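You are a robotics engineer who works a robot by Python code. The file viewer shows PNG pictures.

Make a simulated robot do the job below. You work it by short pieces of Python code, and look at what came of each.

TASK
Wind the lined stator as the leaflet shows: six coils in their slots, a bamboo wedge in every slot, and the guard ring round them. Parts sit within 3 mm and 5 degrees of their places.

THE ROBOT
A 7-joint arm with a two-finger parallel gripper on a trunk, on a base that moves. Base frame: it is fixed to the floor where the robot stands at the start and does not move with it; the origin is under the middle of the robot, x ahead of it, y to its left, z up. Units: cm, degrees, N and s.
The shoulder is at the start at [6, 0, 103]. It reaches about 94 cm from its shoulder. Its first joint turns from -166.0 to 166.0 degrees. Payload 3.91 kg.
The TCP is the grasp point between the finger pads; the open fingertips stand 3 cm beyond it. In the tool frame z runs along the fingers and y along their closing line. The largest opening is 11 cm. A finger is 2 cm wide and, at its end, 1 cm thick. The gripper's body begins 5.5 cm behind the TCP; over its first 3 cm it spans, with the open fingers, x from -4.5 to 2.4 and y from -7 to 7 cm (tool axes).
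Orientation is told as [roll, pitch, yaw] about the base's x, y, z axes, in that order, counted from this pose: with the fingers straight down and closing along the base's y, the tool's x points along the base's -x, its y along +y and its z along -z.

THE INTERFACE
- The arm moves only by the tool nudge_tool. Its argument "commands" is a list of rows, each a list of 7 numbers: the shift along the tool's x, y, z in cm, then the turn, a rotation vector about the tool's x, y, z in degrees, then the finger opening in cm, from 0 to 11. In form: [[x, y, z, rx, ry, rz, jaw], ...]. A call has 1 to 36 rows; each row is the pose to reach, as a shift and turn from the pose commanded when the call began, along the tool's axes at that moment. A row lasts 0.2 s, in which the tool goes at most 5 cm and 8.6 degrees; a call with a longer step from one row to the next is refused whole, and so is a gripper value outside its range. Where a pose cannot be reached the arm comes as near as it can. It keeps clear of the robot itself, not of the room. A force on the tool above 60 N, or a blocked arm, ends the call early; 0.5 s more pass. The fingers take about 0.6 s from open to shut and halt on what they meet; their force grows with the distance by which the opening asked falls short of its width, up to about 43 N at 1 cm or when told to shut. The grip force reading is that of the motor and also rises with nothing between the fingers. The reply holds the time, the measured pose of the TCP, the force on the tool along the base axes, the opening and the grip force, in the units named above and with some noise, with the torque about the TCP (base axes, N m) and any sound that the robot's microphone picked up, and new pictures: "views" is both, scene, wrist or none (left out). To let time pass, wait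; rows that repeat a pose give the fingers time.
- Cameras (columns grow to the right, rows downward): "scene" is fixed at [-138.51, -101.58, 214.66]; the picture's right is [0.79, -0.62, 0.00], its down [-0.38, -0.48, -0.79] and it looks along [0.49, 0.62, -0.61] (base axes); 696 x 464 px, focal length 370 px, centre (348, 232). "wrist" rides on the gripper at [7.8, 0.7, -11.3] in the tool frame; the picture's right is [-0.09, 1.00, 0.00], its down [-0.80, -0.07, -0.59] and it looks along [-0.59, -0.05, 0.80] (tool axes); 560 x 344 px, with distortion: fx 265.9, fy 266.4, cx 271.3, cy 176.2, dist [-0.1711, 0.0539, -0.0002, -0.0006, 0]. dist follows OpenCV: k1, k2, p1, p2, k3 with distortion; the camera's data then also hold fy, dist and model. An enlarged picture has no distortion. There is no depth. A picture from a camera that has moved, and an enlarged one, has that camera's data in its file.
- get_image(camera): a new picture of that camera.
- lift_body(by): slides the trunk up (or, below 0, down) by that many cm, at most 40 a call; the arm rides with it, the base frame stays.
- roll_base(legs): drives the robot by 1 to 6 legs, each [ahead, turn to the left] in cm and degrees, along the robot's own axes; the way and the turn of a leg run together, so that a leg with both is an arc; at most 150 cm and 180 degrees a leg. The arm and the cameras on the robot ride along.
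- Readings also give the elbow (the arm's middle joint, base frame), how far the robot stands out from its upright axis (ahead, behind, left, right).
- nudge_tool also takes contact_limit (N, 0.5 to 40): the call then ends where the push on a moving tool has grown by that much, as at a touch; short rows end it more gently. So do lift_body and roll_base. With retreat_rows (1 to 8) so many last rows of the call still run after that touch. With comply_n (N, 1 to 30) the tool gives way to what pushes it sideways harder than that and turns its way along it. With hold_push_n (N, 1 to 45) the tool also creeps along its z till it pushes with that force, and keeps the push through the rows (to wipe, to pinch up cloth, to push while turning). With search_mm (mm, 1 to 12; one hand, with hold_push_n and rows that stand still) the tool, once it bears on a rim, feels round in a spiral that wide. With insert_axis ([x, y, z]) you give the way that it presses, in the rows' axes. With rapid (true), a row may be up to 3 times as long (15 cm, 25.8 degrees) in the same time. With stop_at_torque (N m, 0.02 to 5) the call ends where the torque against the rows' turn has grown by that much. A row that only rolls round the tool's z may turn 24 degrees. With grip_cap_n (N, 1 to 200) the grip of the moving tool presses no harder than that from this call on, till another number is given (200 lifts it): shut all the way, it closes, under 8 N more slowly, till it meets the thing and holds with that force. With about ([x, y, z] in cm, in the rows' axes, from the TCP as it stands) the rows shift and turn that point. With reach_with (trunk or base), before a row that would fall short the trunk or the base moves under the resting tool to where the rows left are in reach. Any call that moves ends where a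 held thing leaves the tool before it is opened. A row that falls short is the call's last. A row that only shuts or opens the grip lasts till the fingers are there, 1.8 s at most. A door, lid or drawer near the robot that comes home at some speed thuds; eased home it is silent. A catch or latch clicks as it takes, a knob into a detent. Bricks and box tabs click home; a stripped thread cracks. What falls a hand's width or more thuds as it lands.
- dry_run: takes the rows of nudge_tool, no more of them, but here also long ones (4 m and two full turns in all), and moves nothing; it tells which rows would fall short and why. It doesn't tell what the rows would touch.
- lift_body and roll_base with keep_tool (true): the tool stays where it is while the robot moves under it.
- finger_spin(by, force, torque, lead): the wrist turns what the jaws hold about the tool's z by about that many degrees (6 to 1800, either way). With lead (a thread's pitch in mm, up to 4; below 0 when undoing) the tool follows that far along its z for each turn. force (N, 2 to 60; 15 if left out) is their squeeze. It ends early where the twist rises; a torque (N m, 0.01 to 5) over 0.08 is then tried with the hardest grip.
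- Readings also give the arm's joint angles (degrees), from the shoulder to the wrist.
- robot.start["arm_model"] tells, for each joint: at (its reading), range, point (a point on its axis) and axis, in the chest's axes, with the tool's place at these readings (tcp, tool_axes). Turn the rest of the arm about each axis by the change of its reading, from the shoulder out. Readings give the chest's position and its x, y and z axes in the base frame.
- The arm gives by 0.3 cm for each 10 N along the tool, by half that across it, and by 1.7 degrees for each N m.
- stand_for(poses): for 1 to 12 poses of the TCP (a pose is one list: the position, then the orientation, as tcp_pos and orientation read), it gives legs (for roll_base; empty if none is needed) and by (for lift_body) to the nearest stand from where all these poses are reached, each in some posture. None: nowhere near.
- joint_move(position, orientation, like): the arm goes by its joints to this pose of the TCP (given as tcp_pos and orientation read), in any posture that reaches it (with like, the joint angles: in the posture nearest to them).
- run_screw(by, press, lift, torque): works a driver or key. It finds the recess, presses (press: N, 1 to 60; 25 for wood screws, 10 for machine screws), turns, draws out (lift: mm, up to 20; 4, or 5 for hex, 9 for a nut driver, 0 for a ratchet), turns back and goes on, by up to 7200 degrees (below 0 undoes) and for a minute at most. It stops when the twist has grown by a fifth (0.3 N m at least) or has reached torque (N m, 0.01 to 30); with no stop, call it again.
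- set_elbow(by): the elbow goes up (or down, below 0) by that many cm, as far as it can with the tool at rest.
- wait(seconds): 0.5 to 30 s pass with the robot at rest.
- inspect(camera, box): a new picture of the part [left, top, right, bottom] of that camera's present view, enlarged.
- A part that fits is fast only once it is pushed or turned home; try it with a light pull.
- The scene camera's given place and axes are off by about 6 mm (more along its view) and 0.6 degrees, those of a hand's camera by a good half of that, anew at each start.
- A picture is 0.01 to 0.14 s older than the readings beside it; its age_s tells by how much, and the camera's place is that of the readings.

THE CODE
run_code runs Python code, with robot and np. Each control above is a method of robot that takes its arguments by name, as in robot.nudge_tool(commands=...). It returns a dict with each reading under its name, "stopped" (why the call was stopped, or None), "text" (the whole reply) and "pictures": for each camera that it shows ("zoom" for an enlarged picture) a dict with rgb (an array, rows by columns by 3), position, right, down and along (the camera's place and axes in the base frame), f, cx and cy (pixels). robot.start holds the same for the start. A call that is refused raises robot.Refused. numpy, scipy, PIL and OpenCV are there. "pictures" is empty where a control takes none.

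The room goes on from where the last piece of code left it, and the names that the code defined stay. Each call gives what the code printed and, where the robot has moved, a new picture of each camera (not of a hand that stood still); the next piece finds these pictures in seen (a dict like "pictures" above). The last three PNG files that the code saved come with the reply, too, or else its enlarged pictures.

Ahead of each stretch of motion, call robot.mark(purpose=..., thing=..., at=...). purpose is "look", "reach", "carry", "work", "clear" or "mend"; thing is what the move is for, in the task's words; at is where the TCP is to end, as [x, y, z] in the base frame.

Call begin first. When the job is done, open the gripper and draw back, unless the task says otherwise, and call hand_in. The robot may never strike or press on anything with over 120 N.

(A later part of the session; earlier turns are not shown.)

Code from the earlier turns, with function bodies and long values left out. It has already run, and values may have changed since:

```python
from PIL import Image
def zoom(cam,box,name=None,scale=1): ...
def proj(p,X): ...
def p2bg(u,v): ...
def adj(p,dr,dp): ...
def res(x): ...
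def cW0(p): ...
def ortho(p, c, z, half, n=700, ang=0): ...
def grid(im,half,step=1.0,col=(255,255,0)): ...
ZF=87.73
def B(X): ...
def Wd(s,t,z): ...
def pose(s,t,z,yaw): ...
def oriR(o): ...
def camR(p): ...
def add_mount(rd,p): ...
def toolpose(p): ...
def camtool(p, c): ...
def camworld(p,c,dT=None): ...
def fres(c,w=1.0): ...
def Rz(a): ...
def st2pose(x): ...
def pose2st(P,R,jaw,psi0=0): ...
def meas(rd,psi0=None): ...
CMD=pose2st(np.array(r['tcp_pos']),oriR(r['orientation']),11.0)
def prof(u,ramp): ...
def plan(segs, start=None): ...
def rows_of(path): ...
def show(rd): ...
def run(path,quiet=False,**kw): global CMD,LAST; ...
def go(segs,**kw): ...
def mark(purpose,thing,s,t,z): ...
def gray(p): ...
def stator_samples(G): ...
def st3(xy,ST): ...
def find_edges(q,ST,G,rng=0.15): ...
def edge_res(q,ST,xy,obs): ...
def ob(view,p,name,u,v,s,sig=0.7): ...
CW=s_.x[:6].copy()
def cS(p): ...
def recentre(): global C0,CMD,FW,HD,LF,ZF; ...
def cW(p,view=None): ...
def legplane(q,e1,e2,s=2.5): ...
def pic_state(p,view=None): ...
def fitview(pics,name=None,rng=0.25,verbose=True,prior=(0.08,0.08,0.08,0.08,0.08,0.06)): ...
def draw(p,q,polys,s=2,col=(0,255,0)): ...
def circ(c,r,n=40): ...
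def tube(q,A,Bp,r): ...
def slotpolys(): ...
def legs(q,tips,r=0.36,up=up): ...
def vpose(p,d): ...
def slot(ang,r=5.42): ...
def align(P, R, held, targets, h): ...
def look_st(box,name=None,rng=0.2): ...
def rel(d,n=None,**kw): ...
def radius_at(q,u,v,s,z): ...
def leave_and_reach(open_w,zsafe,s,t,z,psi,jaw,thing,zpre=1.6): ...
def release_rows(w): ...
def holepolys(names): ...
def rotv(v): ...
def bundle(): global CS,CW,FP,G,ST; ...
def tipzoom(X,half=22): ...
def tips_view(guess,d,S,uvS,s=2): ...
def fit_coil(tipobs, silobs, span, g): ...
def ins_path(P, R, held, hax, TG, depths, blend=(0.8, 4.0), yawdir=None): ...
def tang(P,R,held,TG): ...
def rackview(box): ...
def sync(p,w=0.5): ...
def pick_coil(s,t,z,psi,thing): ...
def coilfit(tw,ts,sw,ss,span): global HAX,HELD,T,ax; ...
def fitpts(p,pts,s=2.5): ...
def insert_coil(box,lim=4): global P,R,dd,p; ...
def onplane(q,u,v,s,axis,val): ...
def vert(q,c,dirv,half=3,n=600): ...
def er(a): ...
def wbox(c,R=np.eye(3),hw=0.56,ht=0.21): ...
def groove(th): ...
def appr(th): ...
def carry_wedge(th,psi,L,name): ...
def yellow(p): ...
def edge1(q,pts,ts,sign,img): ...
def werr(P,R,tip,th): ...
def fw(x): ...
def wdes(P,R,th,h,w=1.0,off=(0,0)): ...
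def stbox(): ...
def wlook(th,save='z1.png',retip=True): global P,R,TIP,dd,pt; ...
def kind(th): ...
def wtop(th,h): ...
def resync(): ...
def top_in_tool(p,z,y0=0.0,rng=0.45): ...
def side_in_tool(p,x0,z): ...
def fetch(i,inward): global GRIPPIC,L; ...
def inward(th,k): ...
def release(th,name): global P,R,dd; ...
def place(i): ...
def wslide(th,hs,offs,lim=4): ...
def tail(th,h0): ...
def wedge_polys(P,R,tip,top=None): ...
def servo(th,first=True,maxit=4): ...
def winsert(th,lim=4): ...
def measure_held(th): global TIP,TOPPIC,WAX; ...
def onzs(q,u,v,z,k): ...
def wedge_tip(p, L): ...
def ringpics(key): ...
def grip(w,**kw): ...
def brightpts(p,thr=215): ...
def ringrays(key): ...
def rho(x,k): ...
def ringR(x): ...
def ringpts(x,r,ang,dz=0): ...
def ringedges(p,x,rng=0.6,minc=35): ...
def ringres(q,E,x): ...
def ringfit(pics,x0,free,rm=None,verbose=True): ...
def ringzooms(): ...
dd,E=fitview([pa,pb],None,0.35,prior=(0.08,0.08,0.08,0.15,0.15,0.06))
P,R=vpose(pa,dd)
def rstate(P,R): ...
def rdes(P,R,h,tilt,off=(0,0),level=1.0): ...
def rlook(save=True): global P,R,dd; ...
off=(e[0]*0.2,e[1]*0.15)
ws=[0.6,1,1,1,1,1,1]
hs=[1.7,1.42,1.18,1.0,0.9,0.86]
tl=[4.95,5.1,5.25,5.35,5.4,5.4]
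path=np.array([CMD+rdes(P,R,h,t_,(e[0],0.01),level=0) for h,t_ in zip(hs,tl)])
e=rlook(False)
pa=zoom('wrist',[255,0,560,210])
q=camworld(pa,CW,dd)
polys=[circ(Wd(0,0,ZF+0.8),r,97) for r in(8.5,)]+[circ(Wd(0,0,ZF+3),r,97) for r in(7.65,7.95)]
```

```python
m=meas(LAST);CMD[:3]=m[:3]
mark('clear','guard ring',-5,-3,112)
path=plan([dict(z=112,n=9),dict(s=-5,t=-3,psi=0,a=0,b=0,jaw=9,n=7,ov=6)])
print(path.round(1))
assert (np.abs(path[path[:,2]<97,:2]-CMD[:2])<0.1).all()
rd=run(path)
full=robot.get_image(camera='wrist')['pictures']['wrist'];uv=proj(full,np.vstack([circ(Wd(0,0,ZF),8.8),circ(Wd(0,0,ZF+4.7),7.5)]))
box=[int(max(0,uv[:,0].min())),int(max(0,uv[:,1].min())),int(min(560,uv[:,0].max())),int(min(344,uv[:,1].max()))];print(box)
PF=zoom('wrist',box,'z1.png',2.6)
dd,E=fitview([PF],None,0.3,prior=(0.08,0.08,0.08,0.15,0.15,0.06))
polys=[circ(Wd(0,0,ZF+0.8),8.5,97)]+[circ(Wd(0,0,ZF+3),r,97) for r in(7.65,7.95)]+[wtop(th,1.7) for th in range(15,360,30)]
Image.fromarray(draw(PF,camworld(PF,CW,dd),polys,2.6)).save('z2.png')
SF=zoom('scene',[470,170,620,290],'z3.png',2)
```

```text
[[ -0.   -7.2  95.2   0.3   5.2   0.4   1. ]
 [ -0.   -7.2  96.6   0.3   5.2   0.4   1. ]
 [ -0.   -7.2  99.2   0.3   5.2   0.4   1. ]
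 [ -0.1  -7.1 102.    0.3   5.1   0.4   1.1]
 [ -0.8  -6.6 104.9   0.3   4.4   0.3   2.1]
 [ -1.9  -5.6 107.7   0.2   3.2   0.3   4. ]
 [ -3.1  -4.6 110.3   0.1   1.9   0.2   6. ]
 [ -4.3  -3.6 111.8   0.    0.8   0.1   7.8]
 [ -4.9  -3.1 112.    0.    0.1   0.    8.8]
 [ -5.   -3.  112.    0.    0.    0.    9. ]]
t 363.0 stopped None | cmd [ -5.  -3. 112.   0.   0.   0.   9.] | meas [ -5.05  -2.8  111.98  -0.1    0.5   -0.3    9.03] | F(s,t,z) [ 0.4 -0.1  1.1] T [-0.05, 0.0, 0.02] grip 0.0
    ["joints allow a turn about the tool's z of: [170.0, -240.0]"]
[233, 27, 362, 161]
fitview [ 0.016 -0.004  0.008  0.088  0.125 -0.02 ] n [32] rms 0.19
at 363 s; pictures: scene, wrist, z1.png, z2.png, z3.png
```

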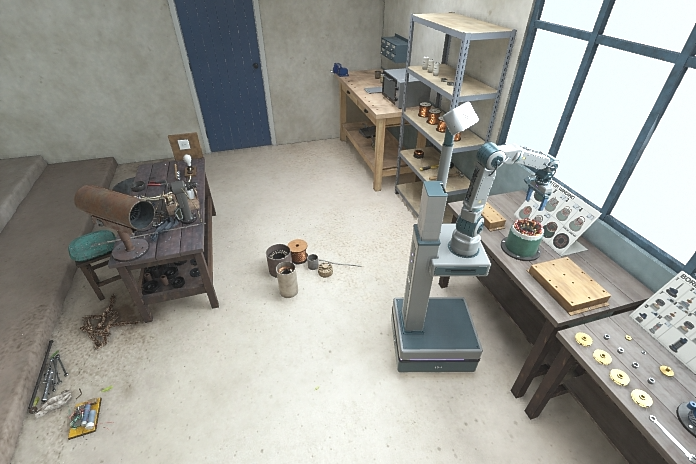

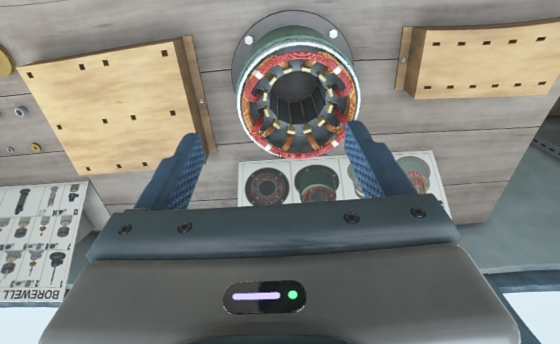

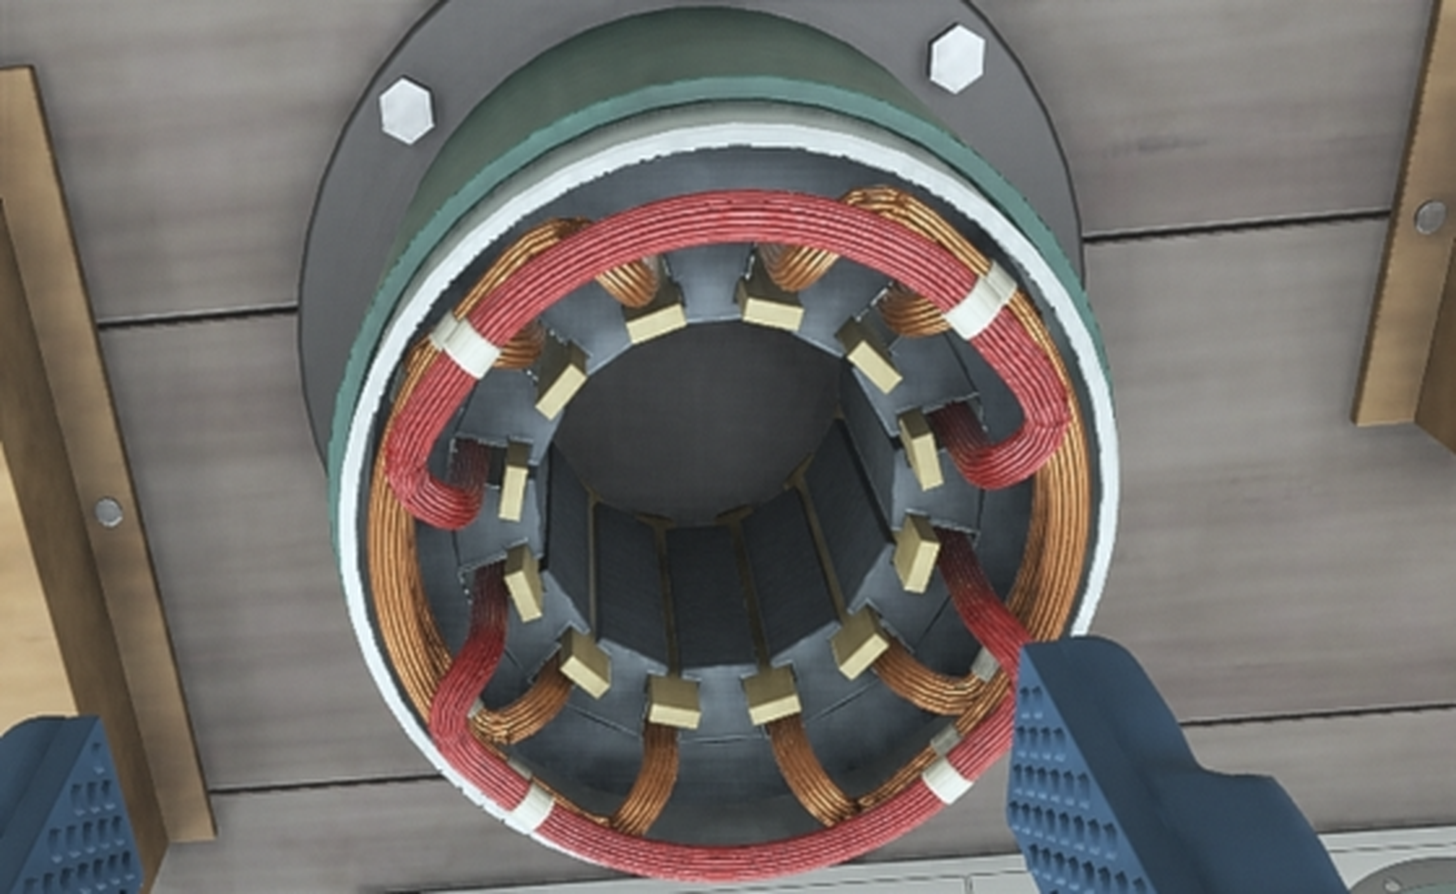

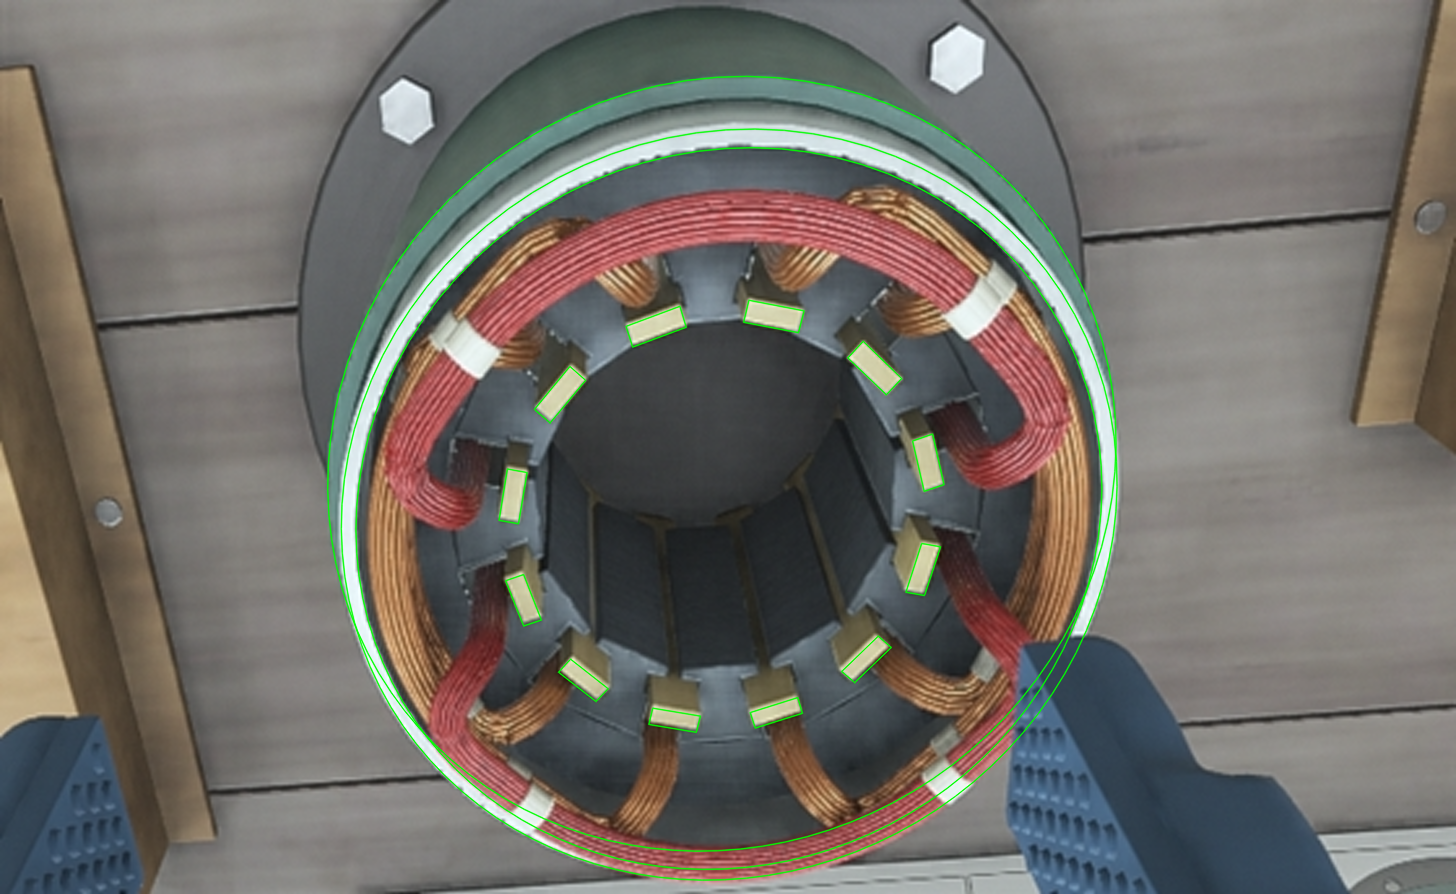

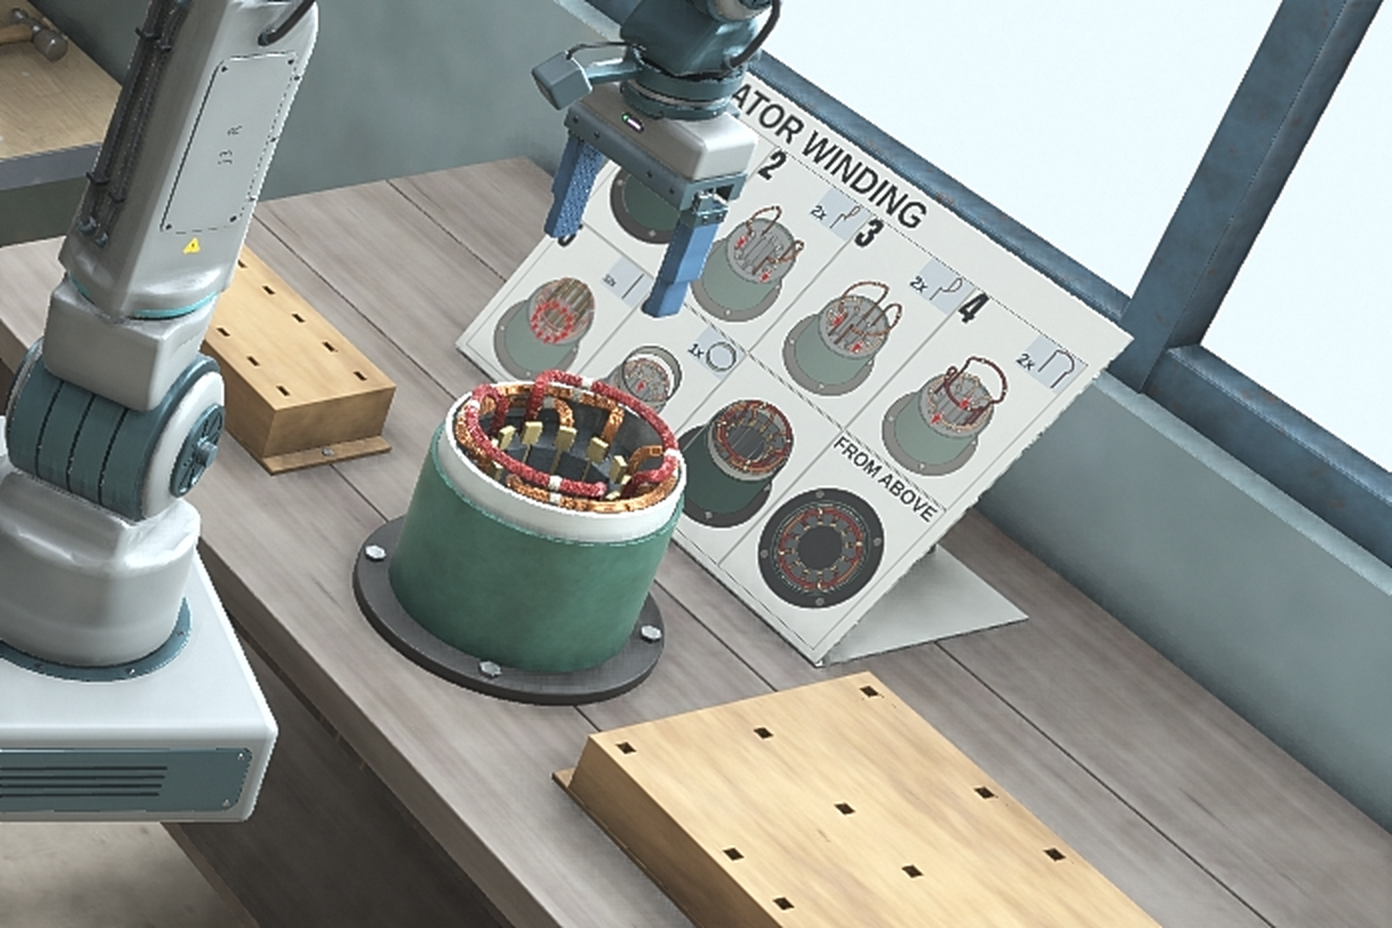

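```python
def arc(r,h,c,half): return np.array([Wd(r*np.cos(a),r*np.sin(a),ZF+h) for a in np.radians(np.linspace(c-half,c+half,40))])
bows=[arc(6.6,4.3,c,64) for c in(0,180)]+[arc(6.9,3.0,c,66) for c in(90,270)]+[arc(6.9,1.8,c,37) for c in(90,270)]
Image.fromarray(draw(PF,camworld(PF,CW,dd),bows,2.6)).save('z1.png')
SZ=zoom('scene',[504,208,561,246])
Image.fromarray(draw(SZ,cS(SZ),bows+[circ(Wd(0,0,ZF+3),7.8,97)]+[wtop(th,1.7) for th in range(15,360,30)],2)).save('z2.png')
LZ=zoom('wrist',[236,152,346,210]);Image.fromarray(LZ['rgb']).rotate(180).resize((1400,860),Image.LANCZOS).save('z3.png')
```

```text
at 363 s; pictures: z1.png, z2.png, z3.png
```

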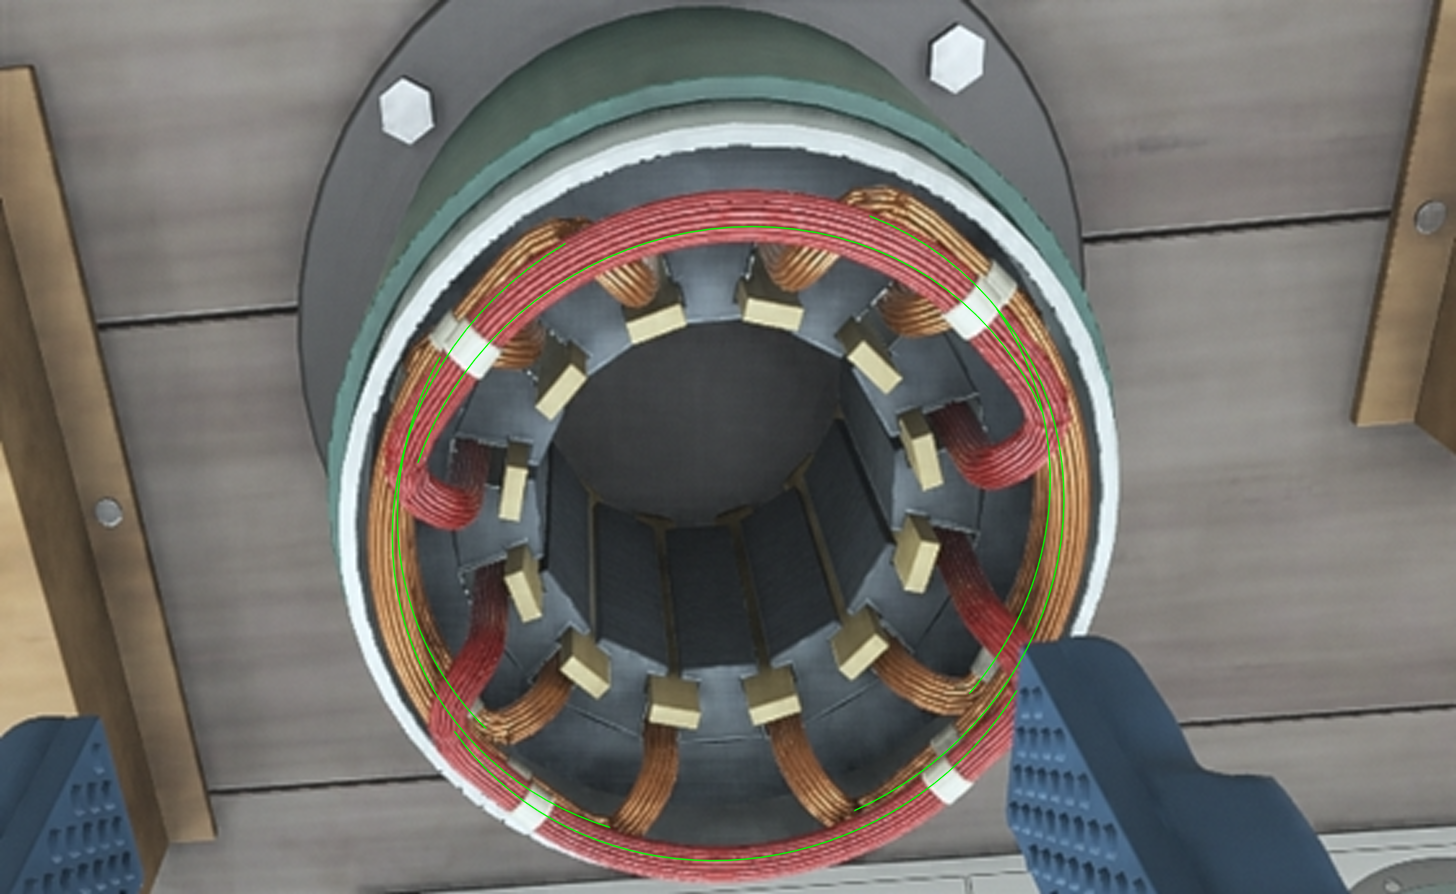

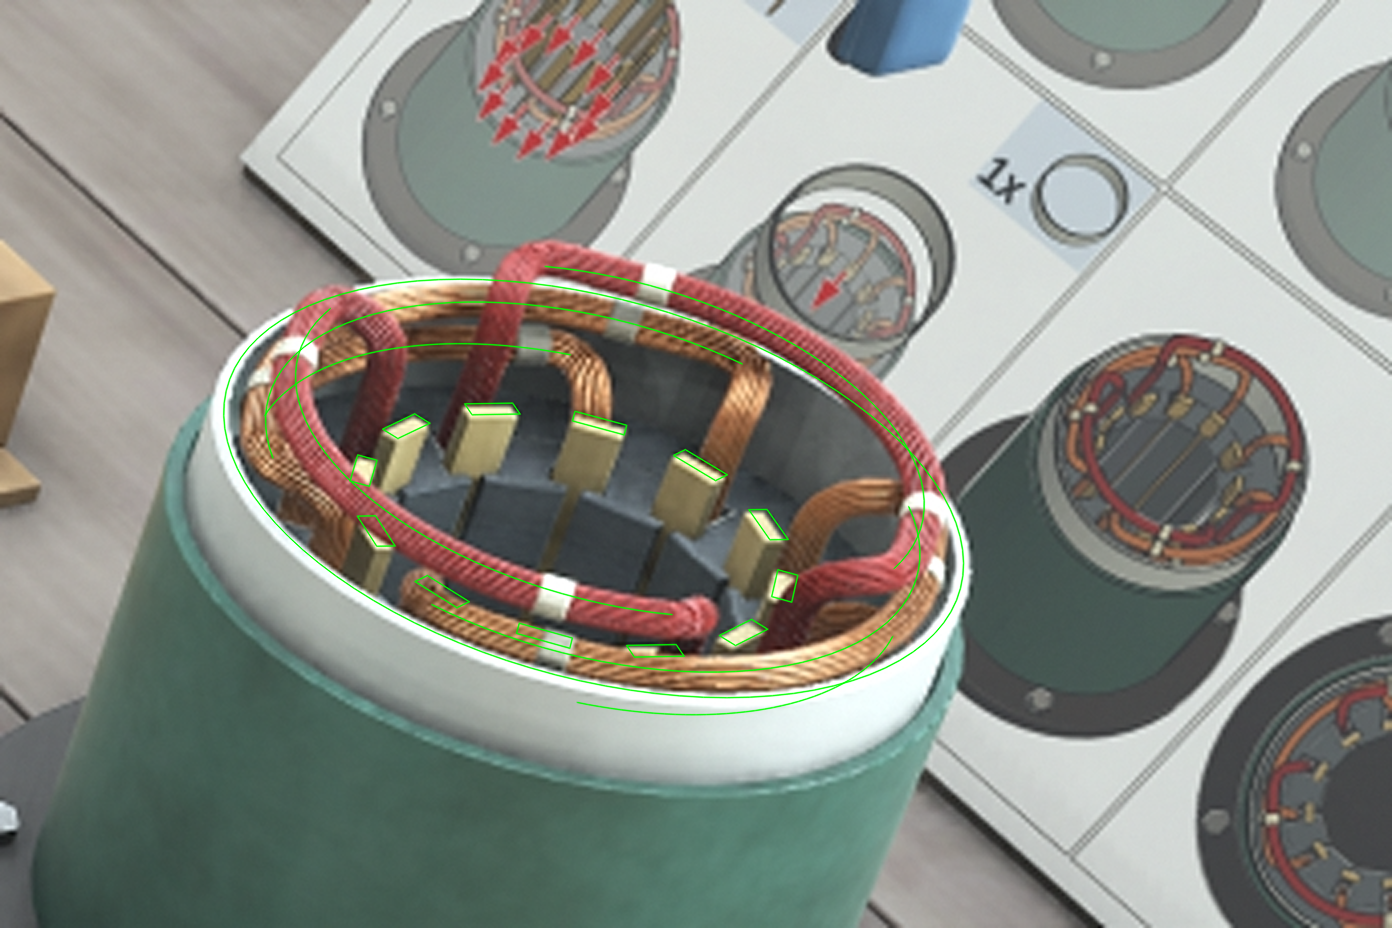

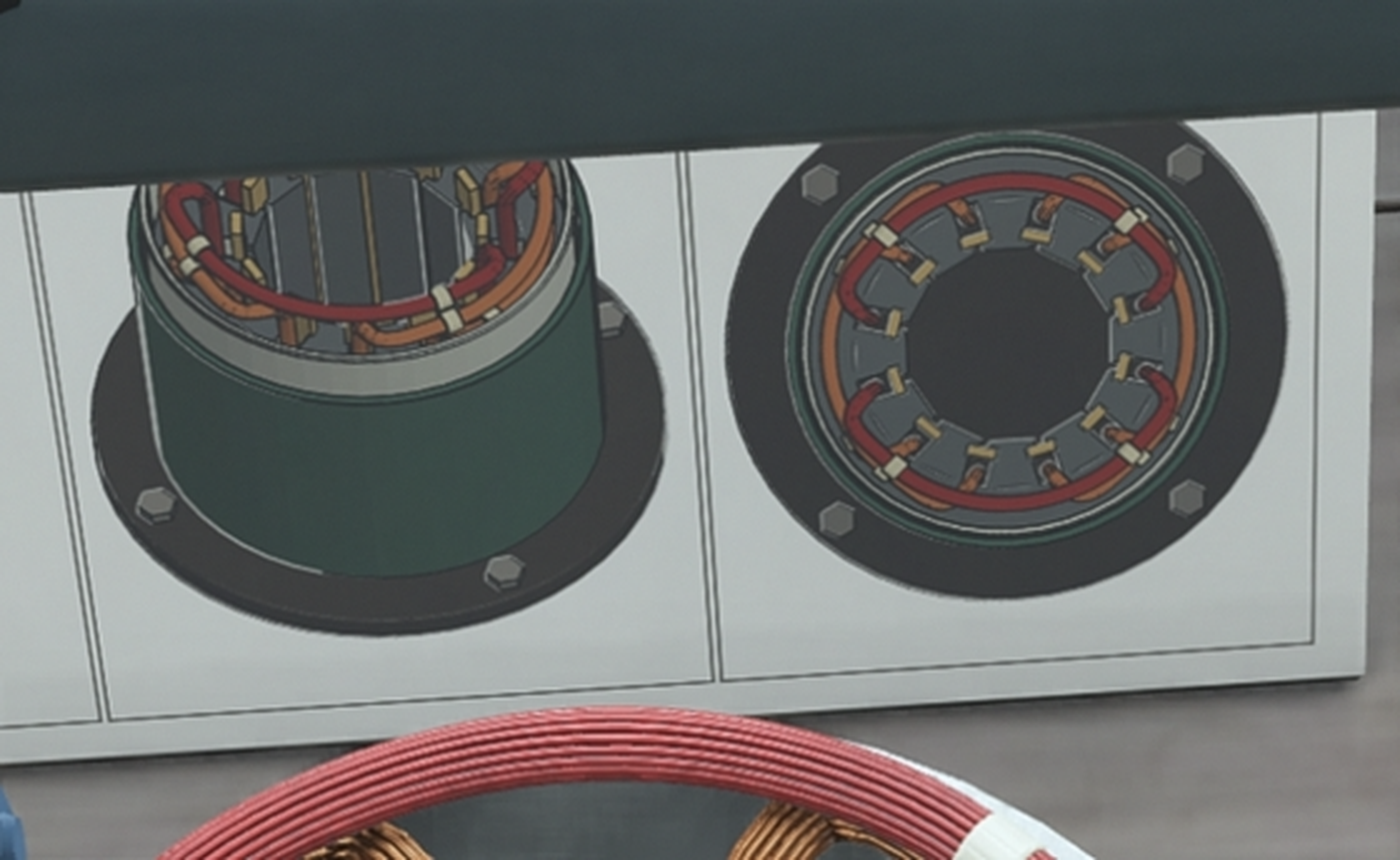

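Request:
hand_in()

```text
Handed in.
```

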